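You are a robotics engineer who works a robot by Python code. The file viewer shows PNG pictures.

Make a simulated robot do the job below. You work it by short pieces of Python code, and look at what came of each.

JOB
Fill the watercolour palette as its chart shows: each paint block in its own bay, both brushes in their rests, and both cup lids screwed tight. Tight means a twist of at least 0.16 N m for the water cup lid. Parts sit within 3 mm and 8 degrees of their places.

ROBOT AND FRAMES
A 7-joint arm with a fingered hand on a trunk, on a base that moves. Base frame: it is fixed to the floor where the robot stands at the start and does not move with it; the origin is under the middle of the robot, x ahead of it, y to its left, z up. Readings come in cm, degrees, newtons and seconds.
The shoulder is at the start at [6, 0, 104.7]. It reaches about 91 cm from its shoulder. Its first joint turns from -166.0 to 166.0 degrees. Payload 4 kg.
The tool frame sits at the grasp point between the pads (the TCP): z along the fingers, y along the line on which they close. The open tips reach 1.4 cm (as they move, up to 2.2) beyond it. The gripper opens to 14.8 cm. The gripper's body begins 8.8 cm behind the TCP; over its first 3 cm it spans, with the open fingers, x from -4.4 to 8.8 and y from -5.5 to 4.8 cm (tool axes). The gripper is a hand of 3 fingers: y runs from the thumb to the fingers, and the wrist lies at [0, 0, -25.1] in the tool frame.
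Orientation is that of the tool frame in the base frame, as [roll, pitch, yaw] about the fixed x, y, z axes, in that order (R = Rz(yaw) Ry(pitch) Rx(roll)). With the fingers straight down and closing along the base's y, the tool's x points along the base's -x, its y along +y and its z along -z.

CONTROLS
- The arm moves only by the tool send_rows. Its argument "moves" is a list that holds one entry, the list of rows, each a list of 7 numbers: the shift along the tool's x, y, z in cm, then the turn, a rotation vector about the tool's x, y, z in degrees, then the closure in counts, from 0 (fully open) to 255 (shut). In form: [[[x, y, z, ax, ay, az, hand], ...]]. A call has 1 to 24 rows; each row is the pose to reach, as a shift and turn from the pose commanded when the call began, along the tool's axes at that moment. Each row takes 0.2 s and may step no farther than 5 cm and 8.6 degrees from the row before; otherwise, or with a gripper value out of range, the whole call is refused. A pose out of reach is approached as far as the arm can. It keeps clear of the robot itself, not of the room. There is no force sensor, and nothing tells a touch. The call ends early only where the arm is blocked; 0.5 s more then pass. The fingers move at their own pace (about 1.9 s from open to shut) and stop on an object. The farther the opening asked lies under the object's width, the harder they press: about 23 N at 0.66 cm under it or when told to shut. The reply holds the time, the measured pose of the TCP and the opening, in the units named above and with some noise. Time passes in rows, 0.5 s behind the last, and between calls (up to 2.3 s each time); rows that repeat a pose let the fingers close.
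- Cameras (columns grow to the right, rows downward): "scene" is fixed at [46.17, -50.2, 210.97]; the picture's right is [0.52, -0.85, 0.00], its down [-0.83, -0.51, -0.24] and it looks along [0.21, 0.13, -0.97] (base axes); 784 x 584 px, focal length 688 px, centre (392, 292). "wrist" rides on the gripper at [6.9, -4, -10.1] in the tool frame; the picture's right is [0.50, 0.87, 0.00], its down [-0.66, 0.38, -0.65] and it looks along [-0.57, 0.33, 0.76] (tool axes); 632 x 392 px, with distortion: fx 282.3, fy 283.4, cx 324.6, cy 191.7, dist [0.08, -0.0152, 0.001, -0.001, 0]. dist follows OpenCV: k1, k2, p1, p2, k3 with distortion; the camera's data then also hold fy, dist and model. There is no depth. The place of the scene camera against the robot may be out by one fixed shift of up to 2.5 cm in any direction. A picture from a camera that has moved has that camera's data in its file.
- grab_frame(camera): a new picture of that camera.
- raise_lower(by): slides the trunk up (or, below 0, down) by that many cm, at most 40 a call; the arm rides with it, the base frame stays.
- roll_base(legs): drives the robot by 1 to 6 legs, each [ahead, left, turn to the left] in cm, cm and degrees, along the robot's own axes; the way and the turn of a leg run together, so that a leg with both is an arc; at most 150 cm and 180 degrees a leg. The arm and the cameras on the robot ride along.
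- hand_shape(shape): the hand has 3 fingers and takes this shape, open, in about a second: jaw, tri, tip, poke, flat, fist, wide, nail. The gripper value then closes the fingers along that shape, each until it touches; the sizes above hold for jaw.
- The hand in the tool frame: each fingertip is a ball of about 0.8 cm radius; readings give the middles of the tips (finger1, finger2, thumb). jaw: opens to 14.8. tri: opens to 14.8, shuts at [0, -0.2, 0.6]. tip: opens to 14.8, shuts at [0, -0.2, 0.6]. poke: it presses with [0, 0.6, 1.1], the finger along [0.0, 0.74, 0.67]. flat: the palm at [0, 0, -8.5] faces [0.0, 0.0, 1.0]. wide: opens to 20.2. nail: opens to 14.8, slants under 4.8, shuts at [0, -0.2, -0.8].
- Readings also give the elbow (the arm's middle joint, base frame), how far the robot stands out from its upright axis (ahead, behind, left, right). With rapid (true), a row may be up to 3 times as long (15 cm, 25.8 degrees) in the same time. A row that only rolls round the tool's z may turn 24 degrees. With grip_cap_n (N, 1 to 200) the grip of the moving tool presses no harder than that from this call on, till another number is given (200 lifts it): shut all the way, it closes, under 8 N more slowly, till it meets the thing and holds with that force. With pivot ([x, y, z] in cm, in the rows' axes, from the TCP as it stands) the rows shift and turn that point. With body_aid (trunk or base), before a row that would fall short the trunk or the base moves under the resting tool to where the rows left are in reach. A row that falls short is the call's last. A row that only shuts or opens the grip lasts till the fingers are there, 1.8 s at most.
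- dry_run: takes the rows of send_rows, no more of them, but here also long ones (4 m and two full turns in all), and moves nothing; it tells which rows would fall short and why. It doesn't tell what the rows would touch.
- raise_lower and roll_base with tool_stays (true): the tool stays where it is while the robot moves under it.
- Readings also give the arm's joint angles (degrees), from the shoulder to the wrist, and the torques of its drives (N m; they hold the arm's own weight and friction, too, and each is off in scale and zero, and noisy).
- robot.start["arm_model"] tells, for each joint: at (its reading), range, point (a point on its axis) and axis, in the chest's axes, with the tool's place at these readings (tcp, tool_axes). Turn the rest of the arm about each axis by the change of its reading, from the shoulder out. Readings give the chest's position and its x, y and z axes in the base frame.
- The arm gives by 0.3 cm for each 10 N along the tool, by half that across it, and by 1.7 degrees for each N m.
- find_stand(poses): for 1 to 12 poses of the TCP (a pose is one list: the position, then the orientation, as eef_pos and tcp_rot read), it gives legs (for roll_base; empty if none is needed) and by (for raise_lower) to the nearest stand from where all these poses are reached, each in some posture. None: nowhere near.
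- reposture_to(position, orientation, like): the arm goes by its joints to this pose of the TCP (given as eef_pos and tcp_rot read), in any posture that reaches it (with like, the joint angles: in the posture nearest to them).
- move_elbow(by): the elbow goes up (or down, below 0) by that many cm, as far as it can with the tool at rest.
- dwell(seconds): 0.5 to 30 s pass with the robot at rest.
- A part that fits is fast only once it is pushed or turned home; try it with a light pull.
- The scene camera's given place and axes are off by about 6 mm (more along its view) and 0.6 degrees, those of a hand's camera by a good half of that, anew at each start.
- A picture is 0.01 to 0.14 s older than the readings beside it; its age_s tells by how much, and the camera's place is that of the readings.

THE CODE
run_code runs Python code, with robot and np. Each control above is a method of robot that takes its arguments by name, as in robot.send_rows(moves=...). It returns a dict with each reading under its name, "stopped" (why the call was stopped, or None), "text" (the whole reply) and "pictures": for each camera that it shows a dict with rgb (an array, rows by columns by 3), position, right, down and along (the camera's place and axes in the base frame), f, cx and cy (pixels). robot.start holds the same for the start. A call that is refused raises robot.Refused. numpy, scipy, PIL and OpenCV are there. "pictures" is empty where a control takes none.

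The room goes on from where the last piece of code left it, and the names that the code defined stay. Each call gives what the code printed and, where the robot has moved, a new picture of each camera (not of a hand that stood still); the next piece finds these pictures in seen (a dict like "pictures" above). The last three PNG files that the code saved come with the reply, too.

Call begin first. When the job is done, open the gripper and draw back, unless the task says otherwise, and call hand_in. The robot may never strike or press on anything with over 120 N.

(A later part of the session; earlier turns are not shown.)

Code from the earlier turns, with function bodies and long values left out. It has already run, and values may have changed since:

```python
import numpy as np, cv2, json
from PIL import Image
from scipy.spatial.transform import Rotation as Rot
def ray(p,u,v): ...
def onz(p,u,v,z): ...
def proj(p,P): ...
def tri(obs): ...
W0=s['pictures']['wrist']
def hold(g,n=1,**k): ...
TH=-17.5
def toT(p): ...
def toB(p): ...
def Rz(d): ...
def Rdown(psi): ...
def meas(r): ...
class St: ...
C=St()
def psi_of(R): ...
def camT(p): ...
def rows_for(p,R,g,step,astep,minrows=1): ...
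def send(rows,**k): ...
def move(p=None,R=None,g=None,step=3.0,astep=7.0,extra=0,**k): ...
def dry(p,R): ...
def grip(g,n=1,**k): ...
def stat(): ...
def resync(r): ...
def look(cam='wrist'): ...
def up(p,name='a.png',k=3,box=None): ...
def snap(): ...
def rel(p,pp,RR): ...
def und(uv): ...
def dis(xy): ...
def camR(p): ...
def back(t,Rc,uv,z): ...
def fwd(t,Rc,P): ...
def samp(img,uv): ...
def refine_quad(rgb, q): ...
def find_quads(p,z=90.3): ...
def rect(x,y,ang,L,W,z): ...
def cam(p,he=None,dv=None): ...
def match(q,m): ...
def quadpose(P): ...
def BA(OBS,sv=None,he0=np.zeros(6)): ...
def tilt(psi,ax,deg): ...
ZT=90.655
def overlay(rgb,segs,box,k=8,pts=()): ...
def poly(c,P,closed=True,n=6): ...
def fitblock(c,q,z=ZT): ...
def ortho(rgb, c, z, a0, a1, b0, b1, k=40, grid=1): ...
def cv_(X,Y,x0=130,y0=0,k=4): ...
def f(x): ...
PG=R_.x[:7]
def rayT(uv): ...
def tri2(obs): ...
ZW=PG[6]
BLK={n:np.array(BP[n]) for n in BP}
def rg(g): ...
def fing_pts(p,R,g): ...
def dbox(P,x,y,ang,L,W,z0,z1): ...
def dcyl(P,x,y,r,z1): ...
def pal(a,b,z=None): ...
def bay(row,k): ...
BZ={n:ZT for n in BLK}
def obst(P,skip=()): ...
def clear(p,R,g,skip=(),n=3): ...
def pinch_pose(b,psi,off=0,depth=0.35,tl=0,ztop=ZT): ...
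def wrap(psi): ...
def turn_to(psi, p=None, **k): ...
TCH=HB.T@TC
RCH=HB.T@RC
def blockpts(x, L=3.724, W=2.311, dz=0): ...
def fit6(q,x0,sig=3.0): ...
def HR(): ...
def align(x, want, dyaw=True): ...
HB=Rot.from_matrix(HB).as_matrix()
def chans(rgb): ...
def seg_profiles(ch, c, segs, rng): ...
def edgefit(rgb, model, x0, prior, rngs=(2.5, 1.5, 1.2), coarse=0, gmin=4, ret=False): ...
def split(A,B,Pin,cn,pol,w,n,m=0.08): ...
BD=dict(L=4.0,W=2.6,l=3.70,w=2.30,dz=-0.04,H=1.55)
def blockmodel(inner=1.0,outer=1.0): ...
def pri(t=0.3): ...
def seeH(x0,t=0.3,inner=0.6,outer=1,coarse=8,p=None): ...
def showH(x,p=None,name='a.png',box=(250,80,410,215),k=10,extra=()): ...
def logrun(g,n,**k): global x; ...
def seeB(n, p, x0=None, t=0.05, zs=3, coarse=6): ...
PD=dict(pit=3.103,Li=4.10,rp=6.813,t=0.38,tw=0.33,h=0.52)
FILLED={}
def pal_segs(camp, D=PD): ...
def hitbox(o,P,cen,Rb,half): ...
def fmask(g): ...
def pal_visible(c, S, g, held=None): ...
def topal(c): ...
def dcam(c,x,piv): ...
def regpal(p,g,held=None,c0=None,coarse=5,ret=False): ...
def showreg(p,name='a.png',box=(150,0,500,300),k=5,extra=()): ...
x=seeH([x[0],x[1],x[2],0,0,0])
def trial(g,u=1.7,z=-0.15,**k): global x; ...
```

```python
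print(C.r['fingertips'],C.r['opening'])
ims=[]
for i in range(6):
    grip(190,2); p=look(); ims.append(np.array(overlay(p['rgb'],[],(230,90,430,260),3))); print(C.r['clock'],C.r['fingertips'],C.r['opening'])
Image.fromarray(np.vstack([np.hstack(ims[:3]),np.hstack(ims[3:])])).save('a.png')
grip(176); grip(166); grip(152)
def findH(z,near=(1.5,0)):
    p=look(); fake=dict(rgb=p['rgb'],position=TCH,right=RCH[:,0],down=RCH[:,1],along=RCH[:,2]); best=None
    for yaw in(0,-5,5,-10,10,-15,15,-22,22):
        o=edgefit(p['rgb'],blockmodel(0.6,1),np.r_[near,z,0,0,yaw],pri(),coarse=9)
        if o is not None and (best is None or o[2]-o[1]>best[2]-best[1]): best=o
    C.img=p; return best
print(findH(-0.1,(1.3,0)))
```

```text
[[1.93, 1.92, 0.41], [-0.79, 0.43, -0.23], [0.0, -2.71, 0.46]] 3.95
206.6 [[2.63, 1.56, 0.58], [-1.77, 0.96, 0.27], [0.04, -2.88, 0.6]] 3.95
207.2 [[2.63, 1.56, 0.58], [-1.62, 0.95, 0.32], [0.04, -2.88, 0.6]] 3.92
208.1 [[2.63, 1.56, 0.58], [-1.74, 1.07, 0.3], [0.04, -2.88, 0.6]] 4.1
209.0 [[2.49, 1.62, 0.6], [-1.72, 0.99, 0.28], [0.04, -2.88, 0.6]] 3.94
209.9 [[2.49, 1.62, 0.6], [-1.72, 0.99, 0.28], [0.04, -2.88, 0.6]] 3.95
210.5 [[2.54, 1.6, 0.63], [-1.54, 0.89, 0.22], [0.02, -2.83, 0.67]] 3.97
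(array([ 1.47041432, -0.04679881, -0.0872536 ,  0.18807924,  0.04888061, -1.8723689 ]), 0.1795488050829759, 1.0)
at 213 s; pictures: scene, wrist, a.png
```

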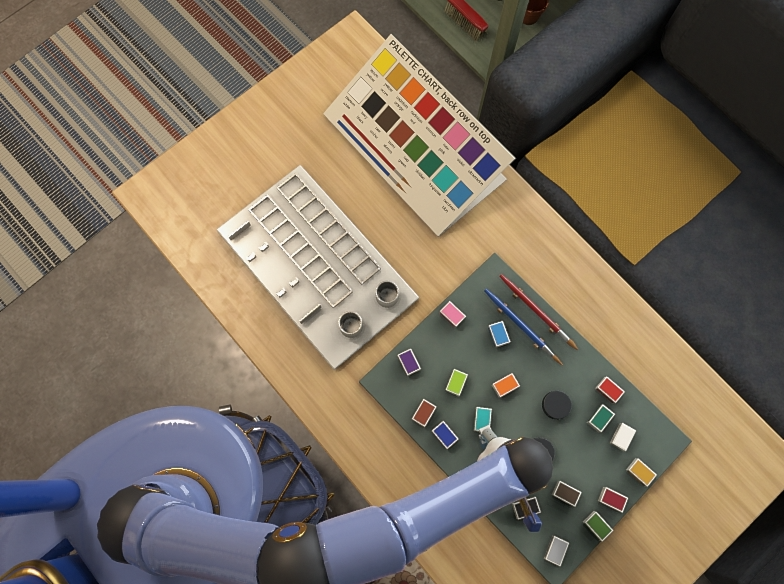

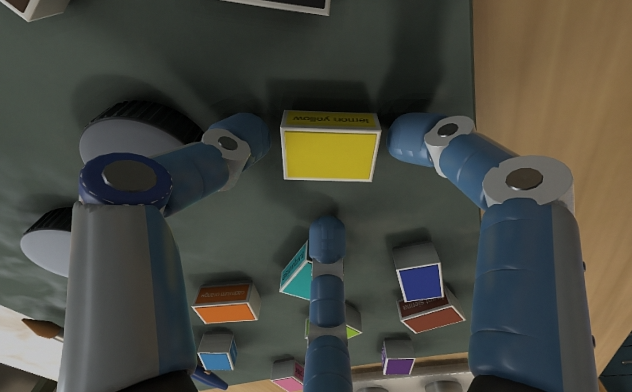

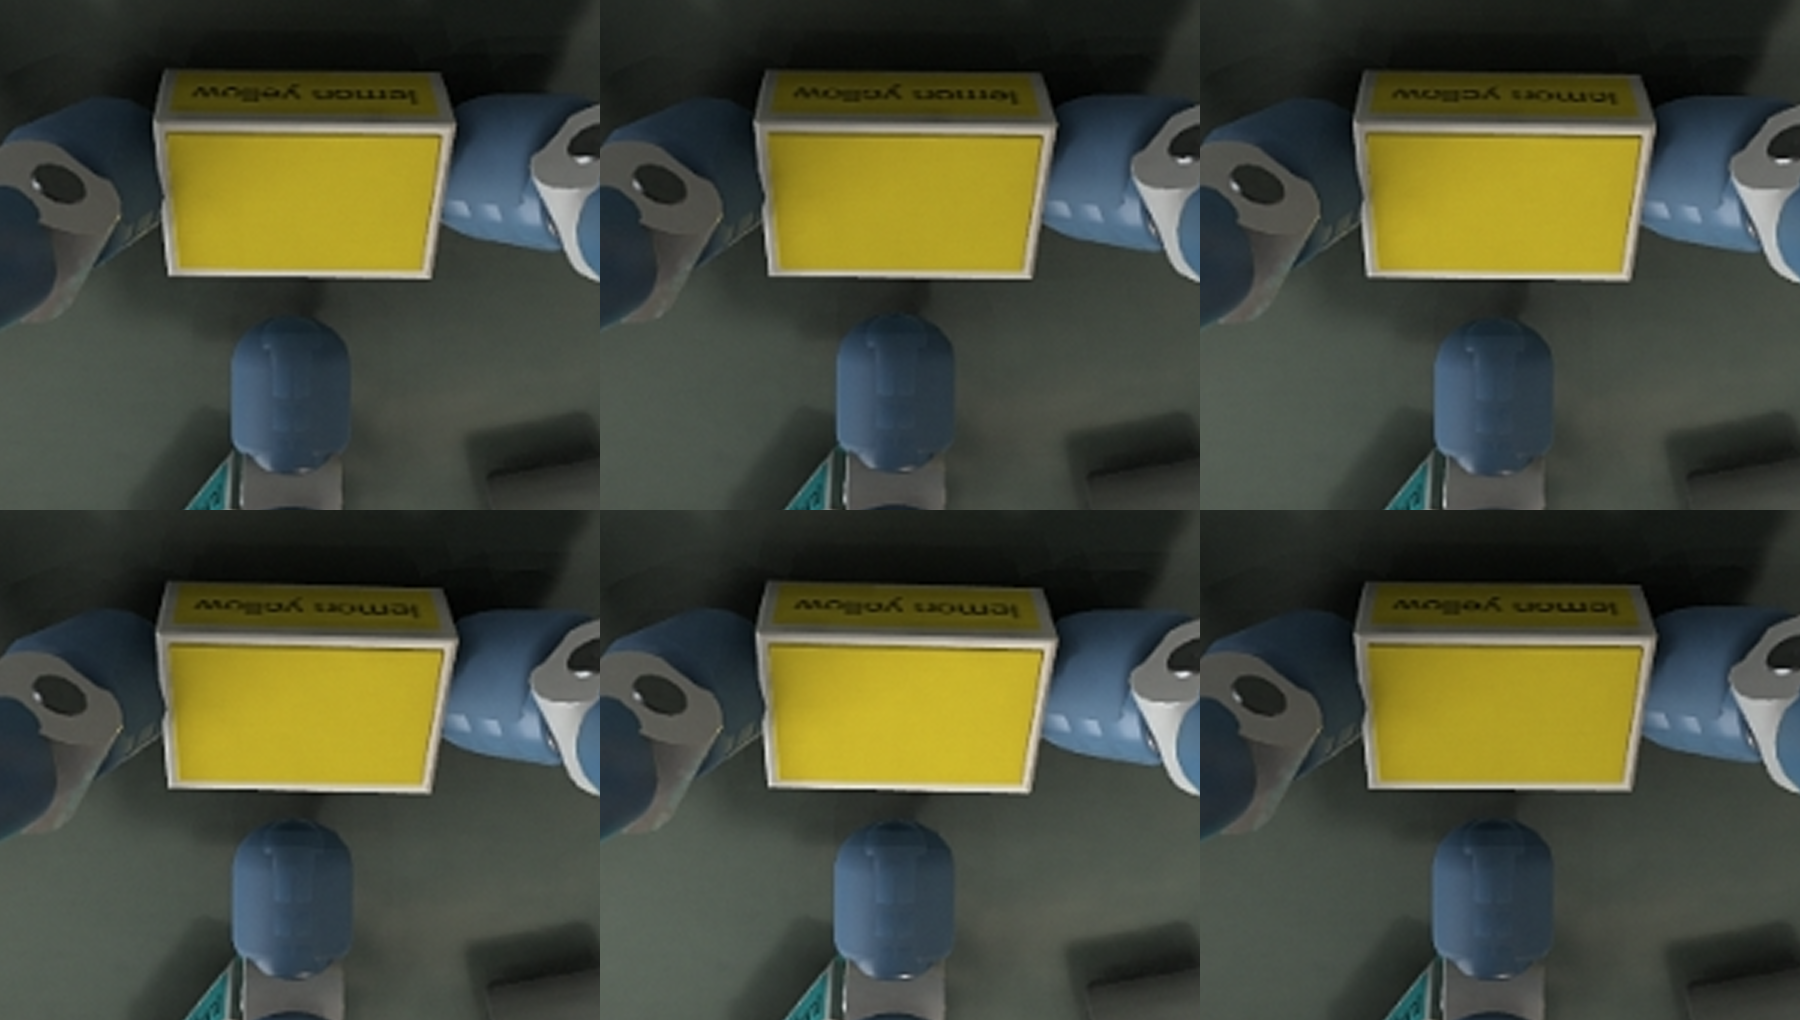

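```python
def seeR(x,t=3):
    try: return seeH(x,t,coarse=9)
    except RuntimeError as e:
        o=findH(x[2],x[:2]); print('   (refound)',o[1:]); return seeH(o[0],t,p=C.img,coarse=0)
def trial(gs,u=1.68,z=-0.15,**k):
    global x
    x=seeR(x,0.3)
    move(*align(x,[u,0,z]),step=0.4); x=seeR(np.array([u,0,z,0,0,0]),0.3); print('start',gs,k,x.round(2))
    for g in gs:
        grip(g,1,**k); x=seeR(x); print(g,C.r['clock'],x.round(2),C.r['fingertips'],C.r['opening'])
    for dz in(0.5,0.5,0,0,0,0,0.5,-1.4):
        move(C.p+[0,0,dz],step=0.5); x=seeR(x); print('  ',dz,C.r['clock'],x.round(2),C.r['fingertips'],C.r['opening'])
    grip(168); grip(156); x=seeR(np.array([x[0],x[1],x[2],0,0,0]),0.3); print('rel',x.round(2))
x=np.array([1.47,0,-0.09,0,0,-1.9])
trial([162,169,176,176,176],grip_cap_n=200)
trial([164,180,180,180,180],grip_cap_n=4)
```

```text
start [162, 169, 176, 176, 176] {'grip_cap_n': 200} [ 1.7  -0.01 -0.14  0.12 -0.06  0.06]
162 214.7 [ 1.64  0.02 -0.13  0.92 -0.03 -1.34] [[2.97, 1.7, 0.57], [-3.0, 1.69, 0.51], [0.03, -3.43, 0.58]] 5.49
169 215.6 [ 1.56  0.03 -0.12  0.63 -0.32 -2.36] [[2.78, 1.68, 0.57], [-2.85, 1.64, 0.63], [0.0, -3.29, 0.64]] 4.9
176 216.3 [ 1.43 -0.05 -0.14  0.59  0.19 -2.24] [[2.61, 1.6, 0.56], [-2.55, 1.55, 0.49], [-0.01, -3.13, 0.58]] 4.48
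176 216.7 [ 1.52  0.01 -0.13  0.06 -0.31 -1.81] [[2.69, 1.58, 0.58], [-2.71, 1.56, 0.69], [0.03, -3.23, 0.59]] 4.67
176 217.3 [ 1.5  -0.07 -0.11  1.21  0.19 -0.53] [[2.69, 1.58, 0.58], [-2.71, 1.56, 0.69], [-0.04, -3.09, 0.59]] 4.62
   0.5 218.2 [ 1.51 -0.05 -0.15  1.06 -0.42 -0.67] [[2.69, 1.58, 0.58], [-2.71, 1.56, 0.69], [-0.04, -3.09, 0.59]] 4.6
   0.5 218.8 [ 1.5  -0.   -0.15 -0.11 -0.95 -1.11] [[2.66, 1.45, 0.64], [-2.71, 1.56, 0.69], [-0.04, -3.09, 0.59]] 4.59
   0 219.1 [ 1.5  -0.   -0.14 -0.19 -0.97 -1.07] [[2.66, 1.45, 0.64], [-2.71, 1.56, 0.69], [-0.04, -3.09, 0.59]] 4.59
   0 219.7 [ 1.5  -0.01 -0.12  0.6  -0.78 -1.2 ] [[2.66, 1.45, 0.64], [-2.71, 1.56, 0.69], [-0.04, -3.09, 0.59]] 4.72
   0 219.9 [ 1.5  -0.01 -0.11  0.86 -0.75 -1.24] [[2.66, 1.45, 0.64], [-2.71, 1.56, 0.69], [-0.04, -3.09, 0.59]] 4.77
   0 220.2 [ 1.5  -0.01 -0.11  0.72 -0.68 -1.17] [[2.66, 1.45, 0.64], [-2.71, 1.56, 0.69], [-0.04, -3.09, 0.59]] 4.74
   0.5 220.9 [ 1.48 -0.02 -0.14  0.3  -0.87 -0.88] [[2.66, 1.45, 0.64], [-2.71, 1.56, 0.69], [-0.04, -3.09, 0.59]] 4.62
   -1.4 221.8 [ 1.47 -0.   -0.14 -0.27 -0.42 -1.81] [[2.59, 1.63, 0.58], [-2.71, 1.56, 0.69], [-0.04, -3.09, 0.59]] 4.61
rel [ 1.64  0.03 -0.29  0.19  0.01 -0.01]
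start [164, 180, 180, 180, 180] {'grip_cap_n': 4} [ 1.64  0.01 -0.16  0.18  0.09 -0.08]
164 224.9 [ 1.63  0.08 -0.16  1.03  0.11 -0.79] [[2.94, 1.72, 0.5], [-2.9, 1.69, 0.53], [-0.04, -3.43, 0.56]] 5.24
180 226.0 [ 1.41 -0.04 -0.14  0.73  1.29 -1.81] [[2.49, 1.62, 0.56], [-2.14, 1.2, 0.42], [0.03, -3.02, 0.49]] 4.45
180 226.3 [ 1.4  -0.05 -0.14  0.78  1.33 -1.78] [[2.49, 1.62, 0.56], [-2.14, 1.2, 0.42], [0.03, -3.02, 0.49]] 4.47
180 226.7 [ 1.41 -0.04 -0.14  0.76  1.29 -1.66] [[2.49, 1.62, 0.56], [-2.14, 1.2, 0.42], [0.03, -3.02, 0.49]] 4.47
180 227.0 [ 1.45 -0.02 -0.12  0.18  0.95 -0.76] [[2.55, 1.53, 0.53], [-2.14, 1.2, 0.42], [0.03, -3.02, 0.49]] 4.5
   0.5 227.6 [ 1.45 -0.02 -0.11  0.04  0.7  -0.67] [[2.55, 1.53, 0.53], [-2.14, 1.2, 0.42], [0.03, -3.02, 0.49]] 4.5
   0.5 228.2 [ 1.44 -0.02 -0.12  0.18  0.66 -0.76] [[2.55, 1.53, 0.53], [-2.14, 1.2, 0.42], [0.03, -3.02, 0.49]] 4.5
   0 228.7 [ 1.46 -0.02 -0.11 -0.06  0.58 -0.47] [[2.55, 1.52, 0.54], [-2.14, 1.2, 0.42], [0.03, -3.02, 0.49]] 4.5
   0 229.0 [ 1.52 -0.03 -0.13  0.81 -0.32  1.09] [[2.67, 1.51, 0.62], [-2.14, 1.2, 0.42], [0.03, -3.02, 0.49]] 4.49
   0 229.4 [ 1.51 -0.03 -0.13  0.92 -0.53  1.  ] [[2.67, 1.51, 0.62], [-2.14, 1.2, 0.42], [0.03, -3.02, 0.49]] 4.49
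   0 229.7 [ 1.51 -0.03 -0.12  0.91 -0.19  1.02] [[2.67, 1.51, 0.62], [-2.14, 1.2, 0.42], [0.03, -3.02, 0.49]] 4.51
   0.5 230.3 [ 1.5  -0.03 -0.13  0.99 -0.47  0.89] [[2.67, 1.51, 0.62], [-2.14, 1.2, 0.42], [0.03, -3.02, 0.49]] 4.51
   -1.4 231.1 [ 1.46 -0.03 -0.12  0.18  0.92 -0.54] [[2.65, 1.49, 0.49], [-2.14, 1.2, 0.42], [0.03, -3.02, 0.49]] 4.51
rel [ 1.55 -0.04 -0.25  0.16 -0.04 -0.71]
at 233 s; pictures: scene, wrist
```

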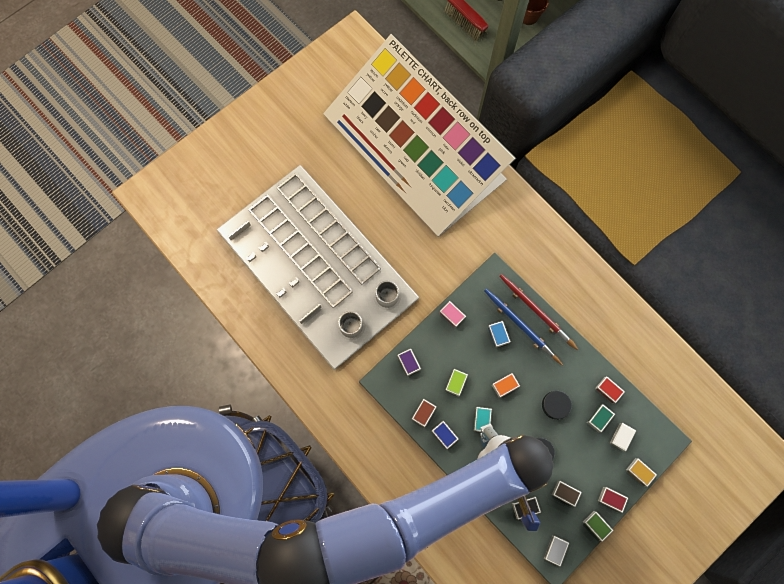

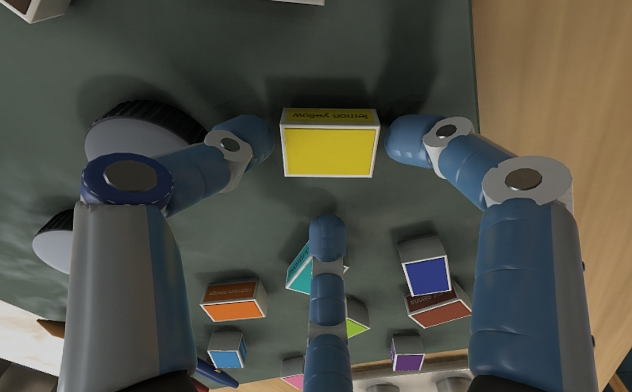

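```python
def toTab(x):
    H=HR(); P=C.p+H@x[:3]; d=H@Rot.from_rotvec(x[3:6],degrees=True).apply([0,1.,0]); return np.array([P[0],P[1],(np.degrees(np.arctan2(d[1],d[0]))+90)%180-90]),P[2]
BLK['lemon'],zz=toTab(x); print(BLK['lemon'],zz)
move(C.p+[0,0,1.5],step=0.7,grip_cap_n=200); move(C.p+[0,0,6.5])
def options(n,g=156):
    out=[]
    for sgn in(90,-90):
        psi=wrap(BLK[n][2]+sgn)
        for tl in(0,8,14):
            for off in(0,.3,.6,-.3,-.6):
                p_,R_=pinch_pose(BLK[n],psi,off,0.43,tl); cl=[c for c in clear(p_,R_,g,(n,),4) if c[1]!='mat'][0]
                out.append((round(min(cl[0],0.35)-0.01*tl-0.2*abs(off),2),round(psi),tl,off,cl))
    return sorted(out,reverse=True)[:4]
for n in['ultra','sienna','cerulean','crimson','sap']: print(n,options(n))
```

```text
[ 71.68013456 -46.31256635 -21.8335784 ] 90.755785179098
ultra [(-0.35, -361, 0, 0.6, (-0.23, 'sienna')), (-0.36, -361, 0, 0.3, (-0.3, 'sienna')), (-0.38, -361, 0, 0, (-0.38, 'sienna')), (-0.45, -361, 8, 0.6, (-0.25, 'sienna'))]
sienna [(0.35, -72, 0, 0, (0.55, 'lime')), (0.29, -72, 0, 0.3, (0.52, 'lime')), (0.29, -72, 0, -0.3, (0.62, 'lime')), (0.27, -72, 8, 0, (0.41, 'lime'))]
cerulean [(0.23, -383, 0, -0.6, (0.37, 'brush0')), (0.11, -383, 0, -0.3, (0.17, 'brush0')), (-0.03, -383, 0, 0, (-0.03, 'brush0')), (-0.08, -383, 8, -0.6, (0.12, 'brush0'))]
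crimson [(0.14, -160, 14, 0.3, (0.34, 'umber')), (0.08, -160, 14, 0.6, (0.34, 'umber')), (0.05, -160, 14, 0, (0.19, 'ochre')), (0.0, -160, 8, 0.6, (0.2, 'ochre'))]
sap [(0.21, -366, 14, 0, (0.39, 'grey')), (0.15, -366, 14, 0.3, (0.56, 'grey')), (0.15, -366, 8, 0.6, (0.42, 'grey')), (0.09, -366, 14, 0.6, (0.77, 'grey'))]
at 235 s; pictures: scene, wrist
```

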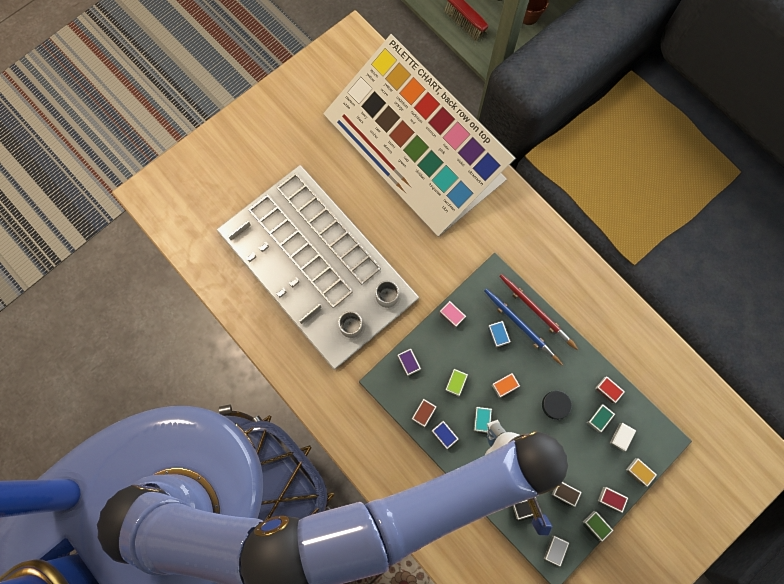

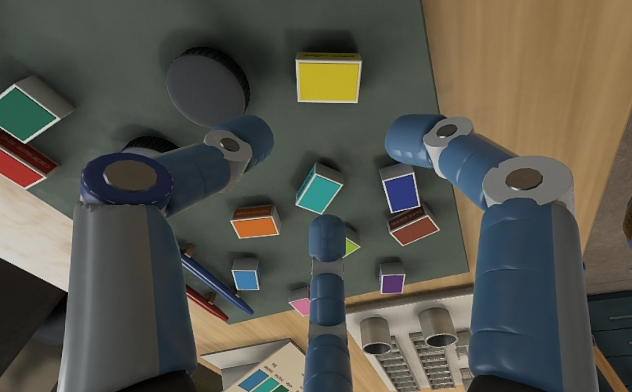

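```python
print('cabinet foot',toT(onz(W0,280,60,0)).round(1),toT(onz(W0,362,148,0)).round(1))
def base_now():
    b=C.r['robot x, y, heading']; return toT([b[0],b[1],0])[:2],b[2]-TH
def stand(b,a=22.0):
    (a0,b0),h=base_now(); d=Rz(-h)@np.array([a-a0,b-b0,0])
    if np.linalg.norm(d)<1.5: return
    p0,R0=C.p.copy(),C.R.copy()
    r=robot.roll_base(legs=[[float(d[0]),float(d[1]),float(-h) if abs(h)>0.7 else 0.0]])
    if r['stopped']: print('BASE',r['stopped'])
    resync(r); C.R=Rdown(psi_of(C.R)) if C.R[2,2]<-0.9999 else C.R
    print('base',base_now()[0].round(1),round(base_now()[1],1))
def inner_w(n): return 0.0 if n=='white' else 0.6
def xpred(n):
    H=HR(); b=BLK[n]; pos=H.T@(np.array([b[0],b[1],BZ[n]])-C.p); Rb=H.T@Rz(b[2]-90)
    if Rb[0,0]<0: Rb=Rb@Rz(180)
    return np.r_[pos,Rot.from_matrix(Rb).as_rotvec(degrees=True)]
def seeN(n,x0,t=0.3,coarse=9,p=None):
    p=look() if p is None else p; C.img=p; best=None
    for yaw in(0,-4,4,-8,8,-13,13):
        xx=np.array(x0,float); xx[3:]=(Rot.from_rotvec(xx[3:],degrees=True)*Rot.from_euler('z',yaw,degrees=True)).as_rotvec(degrees=True)
        o=edgefit(p['rgb'],blockmodel(inner_w(n),1),xx,pri(t),coarse=coarse)
        if o is not None and (best is None or o[2]-o[1]>best[2]-best[1]): best=o
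        if best is not None and best[2]>0.85 and best[1]<0.3: break
    if best is None or best[2]<0.6 or best[1]>0.4: raise RuntimeError('block %s not seen well: %s'%(n,best))
    return best[0]
def align2(x,off,dz,tl):
    # hand pose for a pinch on the seen (level) block, dz above it
    b,z=toTab(x); cur=psi_of(C.R); psi=b[2]+90; psi+=180*np.round((cur-psi)/180)
    p_,R_=pinch_pose(b,psi,off-0.05,0.43,tl,z); return p_+[0,0,dz],R_,b,z
def pick(n,psi,off=0,tl=0,g=156,ZH=99):
    p_,R_=pinch_pose(BLK[n],psi,off,0.43,tl)
    if C.p[2]<ZH-0.1: move([C.p[0],C.p[1],ZH])
    if C.g!=g: grip(g)
    turn_to(psi,[p_[0],p_[1],ZH],step=4); move(p_+[0,0,6],R_,step=2)
    x=seeN(n,xpred(n),coarse=10); p_,R_,b,z=align2(x,off,2.0,tl); print(n,'seen',b.round(2),round(z,2),'moved',(b-BLK[n]).round(1)); BLK[n]=b; BZ[n]=z
    cl=[c for c in clear(p_-[0,0,2.0],R_,g,(n,),4) if c[1]!='mat'][0]
    if cl[0]<0.05: raise RuntimeError('no room %s'%(cl,))
    move(p_,R_,step=1.5); x=seeN(n,xpred(n)); p_,R_,b,z=align2(x,off,0,tl); BLK[n]=b; BZ[n]=z
    move(p_,R_,step=0.7); x=seeN(n,xpred(n)); p2,R2,b,z=align2(x,off,0,tl); BLK[n]=b; BZ[n]=z
    if np.abs(p2-C.p).max()>0.09: move(p2,R2,step=0.4); x=seeN(n,xpred(n))
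    print(' before grip',x.round(2))
    for gg in(162,169,176,176):
        if gg>=C.g+6 or gg==C.g: grip(gg)
    move(C.p+[0,0,0.6],step=0.4); x=seeN(n,x+[-0.15,0,0,0,0,-1],3)
    move(C.p+[0,0,1.6],step=0.8); x=seeN(n,x,3); print(' held',x.round(2),C.r['opening'])
    C.x=x; C.n=n; C.tl=tl; C.held=True; BLK.pop(n)
    if x[2]<-0.8: raise RuntimeError('not lifted')
    return x
def setdown(b,rise=7):
    n=C.n; x=C.x; H=HR(); cur,z=toTab(x); dy=(b[2]-cur[2]+90)%180-90; Rn=Rz(dy)@C.R
    pn=np.array([b[0],b[1],ZT+0.12])-Rn@HB@x[:3]
    move([pn[0],pn[1],max(C.p[2],pn[2]+2)],Rn,step=2); move(pn,Rn,step=0.6)
    grip(168); grip(156); BLK[n]=np.array(b,float); BZ[n]=ZT; x=seeN(n,xpred(n)); BLK[n],BZ[n]=toTab(x); print(n,'down at',BLK[n].round(2),round(BZ[n],2))
    move(C.p+[0,0,1.5],step=0.7); move(C.p+[0,0,rise-1.5])
move([66,-35,101],-110)
stand(-32); stat()
print(dry(*pinch_pose(BLK['sienna'],-72)))
```

```text
cabinet foot [ 52.3 -16.    0. ] [52.9 41.8  0. ]
base [ 21.9 -32.8] -0.6
t 238.0 cmd [ 68.76 -52.67 100.83] -110.2 meas [ 68.76 -52.67 100.83] -110.2 zaxis [-0.002 -0.004 -1.   ] open 5.88 q [57.6, 26.6, 41.7, 91.5, -18.2, 69.6, -142.7]
every row is in reach
fingertips at the last pose, as now bent (base frame): [[53.2, -49.7, 90.1], [56.4, -44.2, 90.1], [59.5, -49.7, 90.1]]
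at 238 s; pictures: scene, wrist
```

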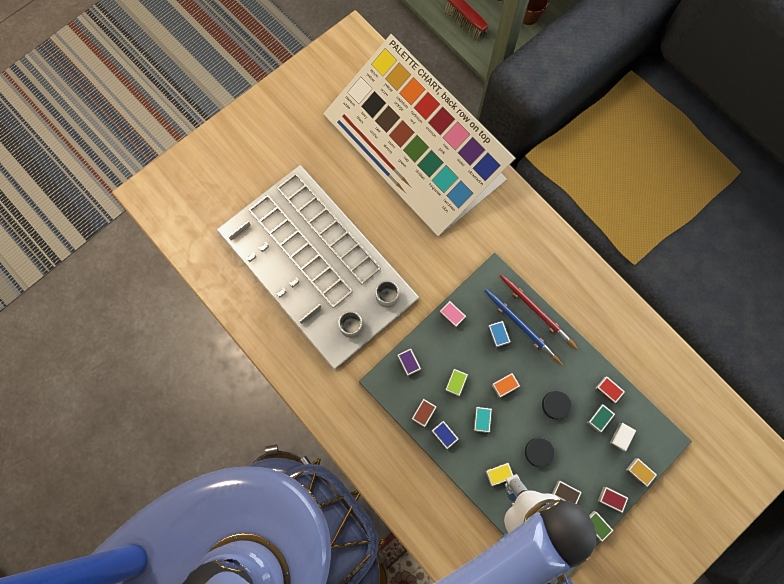

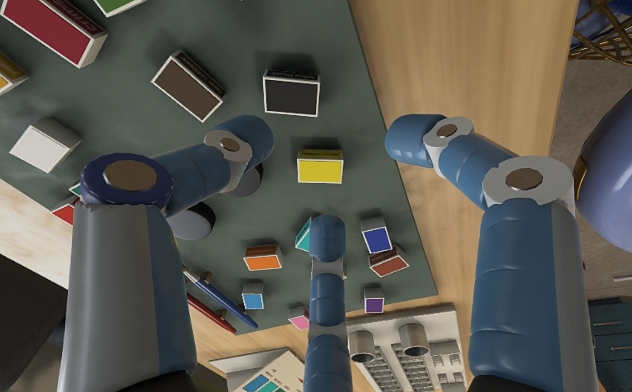

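```python
def trim(k=0.4):
    pm,Rm_=meas(C.r); C.p=C.p+k*(pm-C.p); C.R=Rot.from_rotvec(k*Rot.from_matrix(Rm_@C.R.T).as_rotvec()).as_matrix()@C.R
def turn_to(psi,p=None,**k):
    cur=wrap(psi_of(C.R))
    if C.r['joint angles'][6]<-60 and cur<-330: cur+=360
    if C.r['joint angles'][6]>60 and cur>-130: cur-=360
    p0=C.p.copy(); p=p0 if p is None else np.asarray(p,float)
    n=int(np.ceil(abs(psi-cur)/150)) or 1
    for i in range(1,n+1): move(p0+(p-p0)*i/n,cur+(psi-cur)*i/n,astep=8.4,**k); trim()
trim()
pick('sienna',-72)
setdown([68.2,-27.9,15])
print(options('ultra'),options('sienna'))
```

```text
sienna seen [ 68.83 -30.04  18.06] 90.63 moved [0.1 0.1 0.2]
 before grip [ 1.71  0.01 -0.25  0.01 -0.07  0.19]
 held [ 1.6   0.01 -0.32 -0.38  1.17 -1.05] 4.49
sienna down at [ 68.27 -27.98  15.66] 90.86
[(0.35, -361, 0, 0, (1.24, 'sienna')), (0.29, -361, 0, 0.3, (1.32, 'sienna')), (0.29, -361, 0, -0.3, (1.16, 'sienna')), (0.27, -181, 8, 0, (0.57, 'turq'))] [(0.35, -74, 0, 0, (1.7, 'lime')), (0.29, -74, 0, 0.3, (1.45, 'lime')), (0.29, -74, 0, -0.3, (1.96, 'lime')), (0.27, -74, 8, 0, (1.45, 'lime'))]
at 253 s; pictures: scene, wrist
```

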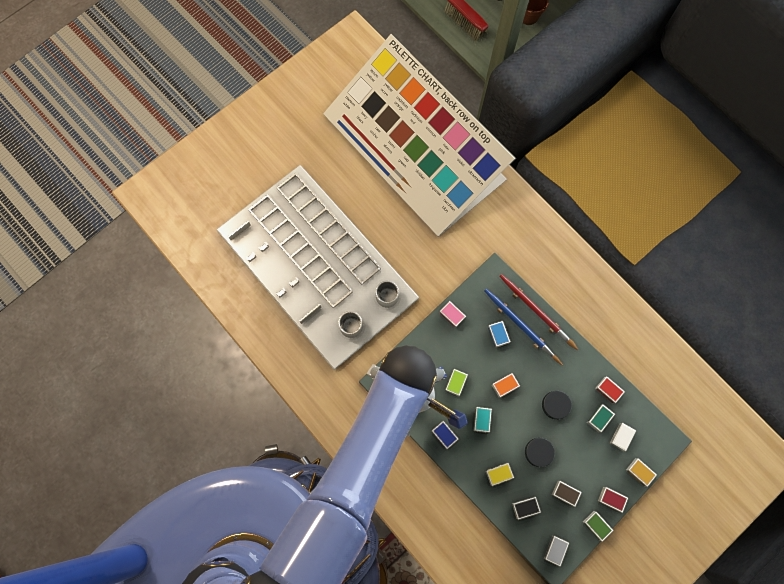

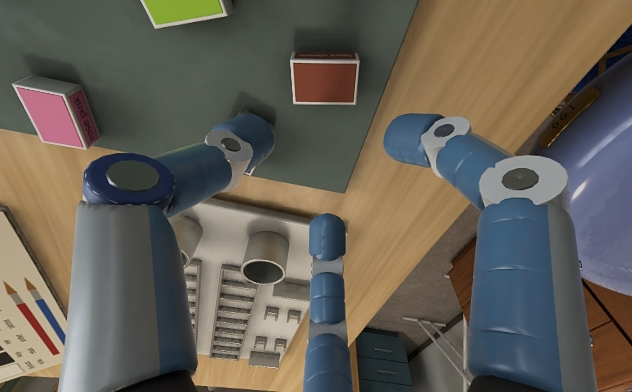

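```python
pick('ultra',-361)
def bayframe(row,k,psi): # palette frame
    return np.array([row*PD['rp'],(k+.5)*PD['pit'],0]),Rz(psi)
def seeHeld(p,x=None):
    x=C.x if x is None else x; n=C.n
    def model(xx):
        segs=[]
        P=blockpts(xx,BD['L'],BD['W'],BD['dz']); cc=P.mean(0); wo=1.0 if n=='white' else 0.5
        for i in range(4): segs+=split(P[i],P[(i+1)%4],cc,'y',-1,wo*(0.5 if i==3 else 1),4)
        if n!='white':
            P=blockpts(xx,BD['l'],BD['w'],0); cc=P.mean(0)
            for i in range(4): segs+=split(P[i],P[(i+1)%4],cc,'m',1,(0.5 if i==3 else 1),4)
        return (TCH,RCH),segs
    o=edgefit(p['rgb'],model,x,np.array([1,1,1,2,3,5.]),coarse=4)
    if o is None or o[2]<0.5 or o[1]>0.4: raise RuntimeError('held block not seen well %s'%(o,))
    return o[0]
def observe(row,k,psi,coarse=5):
    p=look(); C.img=p; C.x=seeHeld(p)
    c,xx,e,n,ns=regpal(p,C.g,C.x,coarse=coarse)
    if e>0.5 or n<0.6*ns or n<20 or np.abs(xx[:3]).max()>0.45: print('REG?',xx.round(2),e,n,ns)
    Rh=c[1]@RCH.T; th=c[0]-Rh@TCH       # hand frame in palette frame
    o,Rb=bayframe(row,k,psi); Rh=Rb.T@Rh; th=Rb.T@(th-o)   # hand frame in bay frame
    Rk=Rh@Rot.from_rotvec(C.x[3:],degrees=True).as_matrix(); bot=th+Rh@C.x[:3]+Rk@[0,0,-BD['H']]
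    C.ob=dict(Rh=Rh,th=th,Rk=Rk,bot=bot,reg=(xx,e,n,ns),C0=(C.p.copy(),C.R.copy()),c=c)
    return bot,Rot.from_matrix(Rk).as_rotvec(degrees=True)
def goal(bot,rv):
    # commanded hand pose that brings the block's bottom centre to bot (bay frame), with turn rv
    ob=C.ob; Rk=Rot.from_rotvec(rv,degrees=True).as_matrix(); dR=Rk@ob['Rk'].T
    Rh=dR@ob['Rh']; th=np.array(bot,float)+dR@(ob['th']-ob['bot'])
    p0,R0=ob['C0']; W=R0@HB@ob['Rh'].T   # bay axes in my table frame
    return p0+W@(th-ob['th']),W@Rh@HB.T
def showP(name='a.png',box=(200,40,460,250),k=6):
    c=(TCH,RCH); ex=[(poly(c,blockpts(C.x,4,2.6,BD['dz'])),'blue'),(poly(c,blockpts(C.x,4,2.6,-BD['H'])),'cyan')]
    ob=C.ob; P=np.array([[1,1,0],[-1,1,0],[-1,-1,0],[1,-1,0]])*[(PD['pit']-PD['t'])/2,PD['Li']/2,0]
    ex.append((poly(c,(P-ob['th'])@ob['Rh']),'lime'))
    return showreg(C.img,name,box,k,ex)
def over_bay(row,k,psi=-90,h=3.0,tl=None):
    tl=C.tl if tl is None else tl
    R=tilt(psi+PG[2],[0,1,0],tl); b=bay(row,k); p=np.array([b[0],b[1],ZW+h+BD['H']])-R@HB@C.x[:3]
    if C.p[2]<98.9: move([C.p[0],C.p[1],99])
    turn_to(psi,[p[0],p[1],99],step=4); move(p,R,step=2); trim()
move(C.p+[0,0,6]); turn_to(-150,[62,-28,100]); stand(-14)
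over_bay(1,0); bot,rv=observe(1,0,-90); print(bot.round(2),rv.round(1),C.x.round(2),C.ob['reg']); showP(); stat()
```

```text
ultra seen [ 68.9  -35.42  89.06] 90.83 moved [-0.  -0.1  0.2]
 before grip [ 1.64 -0.08 -0.18  0.13  0.15  0.02]
 held [ 1.49 -0.02 -0.31 -0.66 -0.46 -0.94] 4.47
base [ 22.1 -13.8] -1.3
[-0.26 -0.06  3.03] [ 0.3 -1.3 -0.1] [ 1.5  -0.06 -0.39  0.15 -1.02 -0.12] (array([ 0.10380761,  0.06433874, -0.0942716 , -0.14156556,  0.10681646, -0.00400888]), 0.23890304401006754, 21, 21)
t 281.3 cmd [78.04 -1.84 94.79] -90.3 meas [77.9  -1.67 94.88] -90.4 zaxis [ 0.004 -0.    -1.   ] open 4.42 q [6.4, 34.9, 31.1, 85.6, -19.3, 64.6, -122.4]
at 281 s; pictures: scene, wrist, a.png
```

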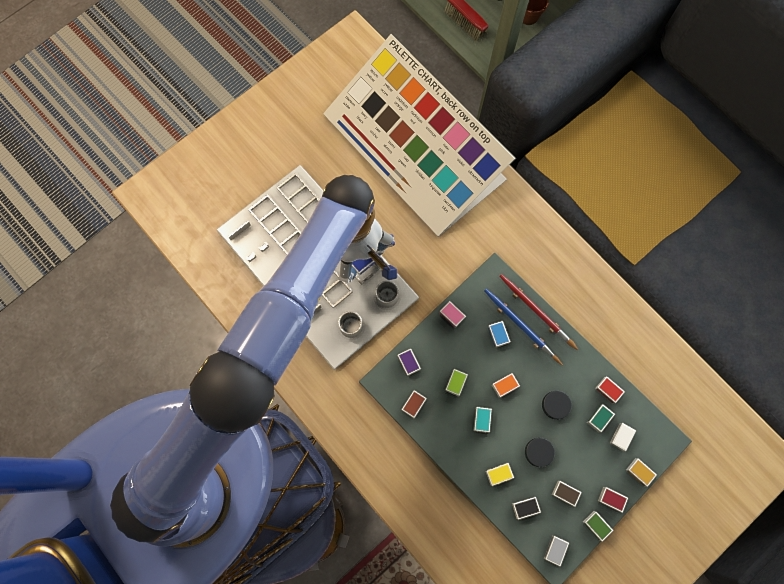

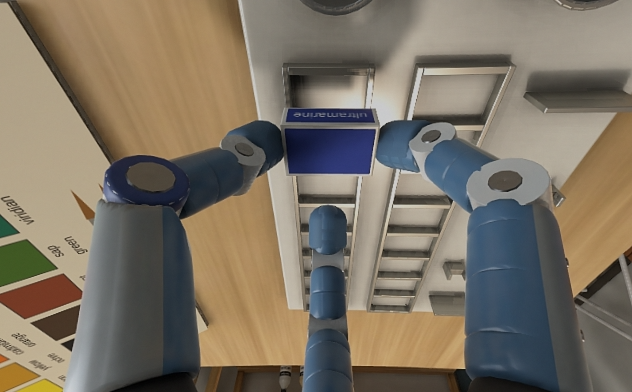

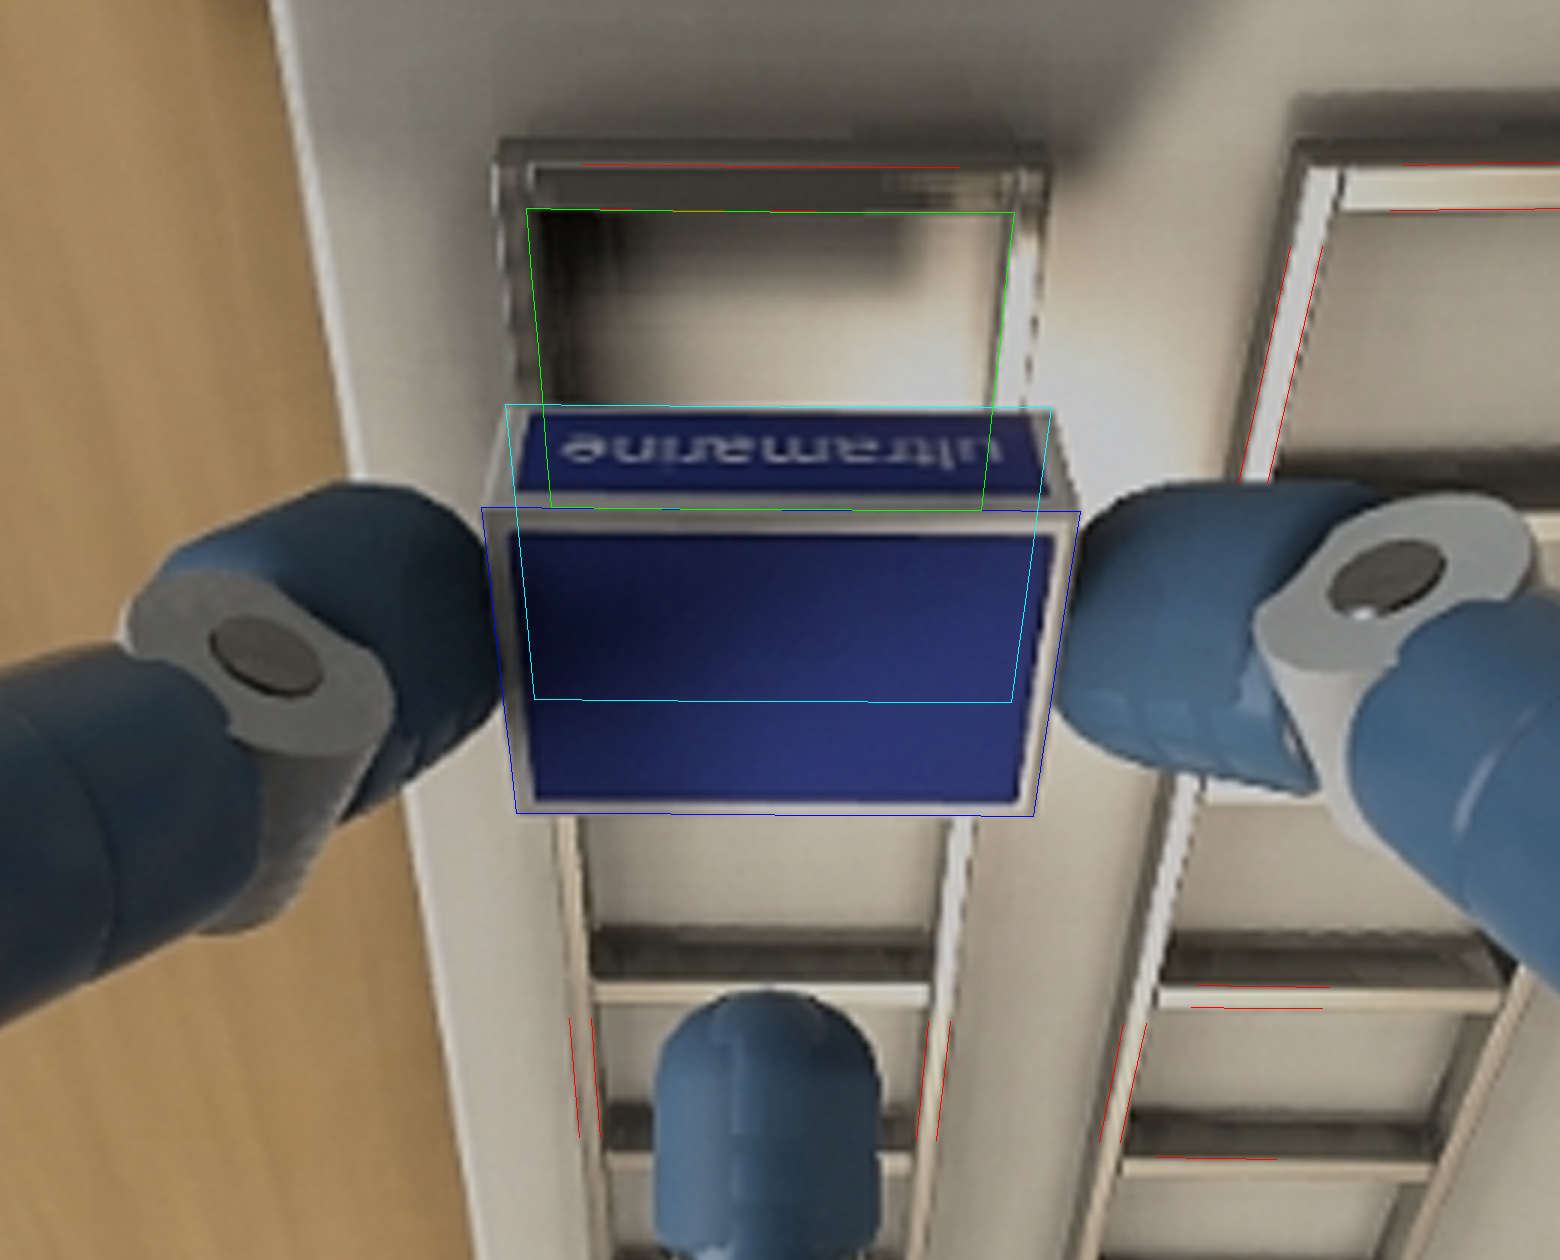

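```python
_fm_old=fmask
M176=np.zeros((392,632),np.uint8)
for pl in([(283,125),(262,118),(245,122),(222,135),(217,147),(170,157),(140,152),(110,160),(100,180),(97,205),(85,205),(72,392),(204,392),(196,290),(190,212),(240,197),(262,178),(284,156)],
          [(377,125),(392,118),(425,118),(450,121),(459,137),(490,156),(520,156),(548,166),(553,200),(565,225),(588,392),(462,392),(465,260),(466,215),(415,184),(410,174),(377,165)],
          [(316,201),(340,201),(349,215),(350,300),(355,392),(302,392),(307,300),(306,215)]): cv2.fillPoly(M176,[np.array(pl,np.int32)],1)
M176=cv2.dilate(M176,np.ones((5,5),np.uint8))
_fc={}
def fmask(g):
    if 170<=g<=182: return M176.copy()
    if g not in _fc: _fc[g]=_fm_old(g)
    return _fc[g].copy()
def pal_segs(camp,D=PD):
    S=[]; pit,Li,rp,t,tw,h=[D[k] for k in('pit','Li','rp','t','tw','h')]
    for row in(0,1):
        a=row*rp
        for k in range(9):
            b=k*pit
            for sg in(-1,1):
                A=np.array([a-Li/2,b+sg*t/2,0]);B=A+[Li,0,0]; facing=(camp[1]-A[1])*sg>0
                S+=[s_+('d%d'%(facing),) for s_ in split(A,B,np.array([a,b,0]),'y',0,0.8 if facing else 0.6,4,0.06)]
        for sa in(-1,1):
            for k in range(8):
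                for j,off in enumerate((0,tw)):
                    A=np.array([a+sa*(Li/2+off),k*pit,0]);B=A+[0,pit,0]
                    S+=[s_+('w%d'%j,) for s_ in split(A,B,np.array([a+sa*(Li/2+tw/2),(k+.5)*pit,0]),'y',0,0.7,2,0.1)]
    return S
def pal_visible(c,S,g,held=None):
    P=np.array([[s_[0],(s_[0]+s_[1])/2,s_[1]] for s_ in S]).reshape(-1,3); X=(P-c[0])@c[1]
    ok=(X[:,2]>2)&(np.abs(X[:,0]/X[:,2])<1.1)&(np.abs(X[:,1]/X[:,2])<0.7)&(np.linalg.norm(X,axis=1)<27)
    uv=fwd(*c,P); ok&=(uv[:,0]>5)&(uv[:,0]<626)&(uv[:,1]>5)&(uv[:,1]<386)
    m=fmask(g)
    if held is not None:
        Q=np.vstack([blockpts(held,4.25,2.85,0.05),blockpts(held,4.25,2.85,-1.6)]); cv2.fillConvexPoly(m,cv2.convexHull(fwd(TCH,RCH,Q).astype(np.int32)),1)
    ii=np.clip(uv,[0,0],[631,391]).astype(int); ok&=m[ii[:,1],ii[:,0]]==0
    for (row,k) in FILLED:
        ok&=~hitbox(c[0],P,np.array([row*PD['rp'],(k+.5)*PD['pit'],0.57]),np.eye(3),np.array([2.12,1.42,0.56]))
    ok=ok.reshape(-1,3).all(1)
    return [s_ for s_,o in zip(S,ok) if o]
def rep(tag,bot,rv): print(tag,'bot',bot.round(2),'rv',rv.round(1),'inhand',C.x.round(2),'reg',C.ob['reg'][0].round(2),round(C.ob['reg'][1],2),C.ob['reg'][2:])
def cornerpose(cu,cv,cz,be=6.0,al=-3.5):
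    # low corner (+u, +v if al<0) at offsets cu,cv from its centred place, height cz over the wall top
    rv=np.array([al,be,0.]); sv=1 if al<0 else -1; cn=np.array([1.3,2.0*sv,0])
    return cn+[cu,cv*sv,cz]-Rot.from_rotvec(rv,degrees=True).apply(cn),rv
bot,rv=observe(1,0,-90); rep('h3',bot,rv)
move(*goal(*cornerpose(-.1,-.1,0.8)),step=1); bot,rv=observe(1,0,-90); rep('h.8',bot,rv); print(cornerpose(-.1,-.1,0.8))
move(*goal(*cornerpose(-.1,-.1,0.2)),step=0.4); bot,rv=observe(1,0,-90); rep('h.2',bot,rv); print(cornerpose(-.1,-.1,0.2))
showP()
```

```text
h3 bot [-0.25 -0.05  3.05] rv [ 0.4 -1.3 -0.1] inhand [ 1.5  -0.06 -0.38  0.2  -1.04 -0.14] reg [ 0.11  0.05 -0.08 -0.16  0.11  0.03] 0.23 (86, 87)
h.8 bot [-0.07 -0.13  1.02] rv [-3.3  6.  -0.1] inhand [ 1.49 -0.06 -0.39  0.36 -1.43 -0.16] reg [ 0.03  0.03 -0.03  0.1   0.04 -0.01] 0.21 (91, 93)
(array([-0.08649154, -0.09212007,  1.05767643]), array([-3.5,  6. ,  0. ]))
h.2 bot [-0.06 -0.11  0.52] rv [-3.3  6.  -0.2] inhand [ 1.49 -0.06 -0.39  0.48 -1.41 -0.21] reg [ 0.03  0.05 -0.07  0.02 -0.02 -0.13] 0.23 (92, 94)
(array([-0.08649154, -0.09212007,  0.45767643]), array([-3.5,  6. ,  0. ]))
at 283 s; pictures: scene, wrist, a.png
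```

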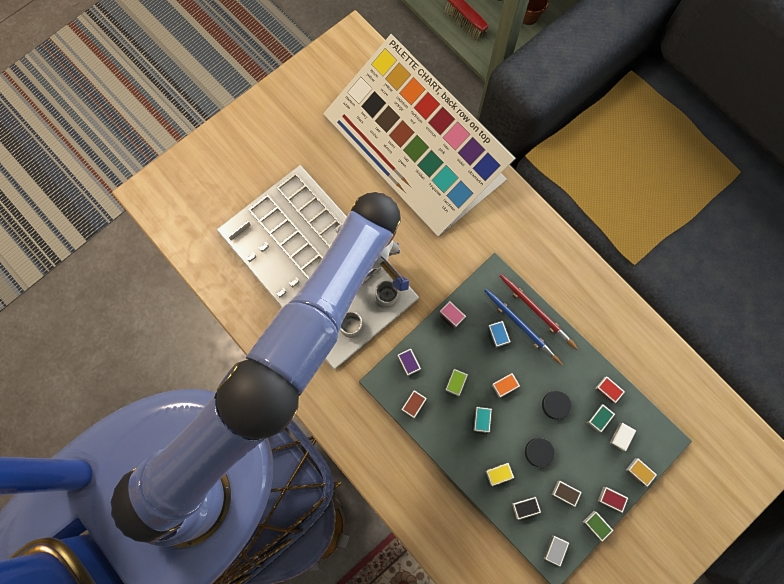

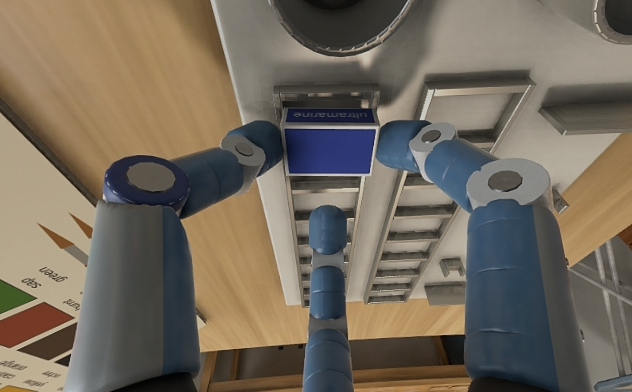

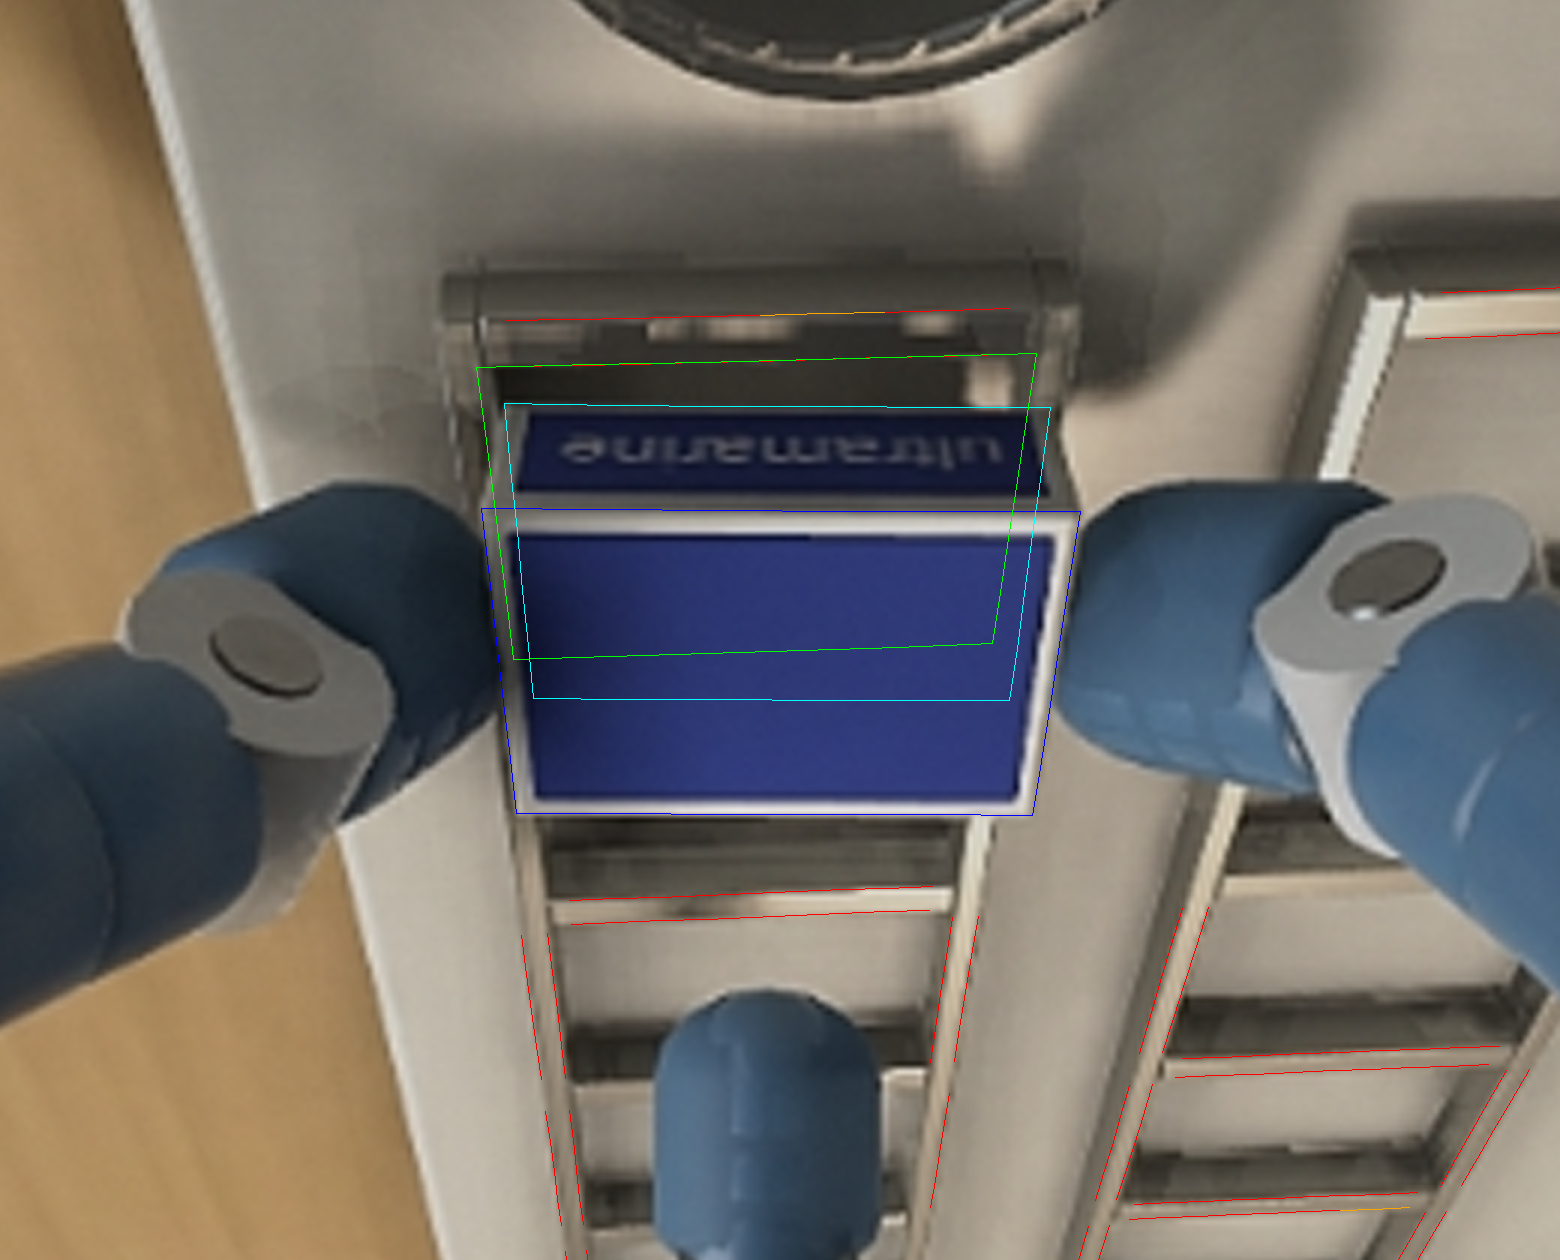

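```python
move(*goal(*cornerpose(-.1,-.1,-0.17)),step=0.25); bot,rv=observe(1,0,-90); rep('dip',bot,rv); print(cornerpose(-.1,-.1,-.17))
move(*goal(*cornerpose(.08,.08,-0.19)),step=0.15); bot,rv=observe(1,0,-90); rep('slide',bot,rv); print(cornerpose(.08,.08,-.19)); showP('b.png')
move(*goal([0.05,0.05,-0.2],[0,1.0,0]),step=0.15,astep=2); bot,rv=observe(1,0,-90); rep('level',bot,rv); showP()
```

```text
dip bot [-0.04 -0.08  0.04] rv [-3.9  5.8 -0.2] inhand [ 1.49 -0.06 -0.39  0.54 -1.46 -0.23] reg [ 0.14  0.07 -0.06  0.   -0.06  0.05] 0.23 (90, 92)
(array([-0.08649154, -0.09212007,  0.08767643]), array([-3.5,  6. ,  0. ]))
slide bot [0.05 0.03 0.18] rv [-4.3  8.8 -0. ] inhand [ 1.49 -0.09 -0.39 -0.14  1.17 -0.49] reg [ 0.03 -0.01 -0.05 -0.03 -0.02 -0.1 ] 0.22 (93, 94)
(array([0.09350846, 0.08787993, 0.06767643]), array([-3.5,  6. ,  0. ]))
level bot [ 0.04  0.03 -0.22] rv [ 0.1  3.  -0.2] inhand [ 1.47 -0.1  -0.38 -0.32  3.41 -0.47] reg [ 0.02 -0.04 -0.08  0.03  0.07 -0.14] 0.3 (96, 99)
at 286 s; pictures: scene, wrist, b.png, a.png
```

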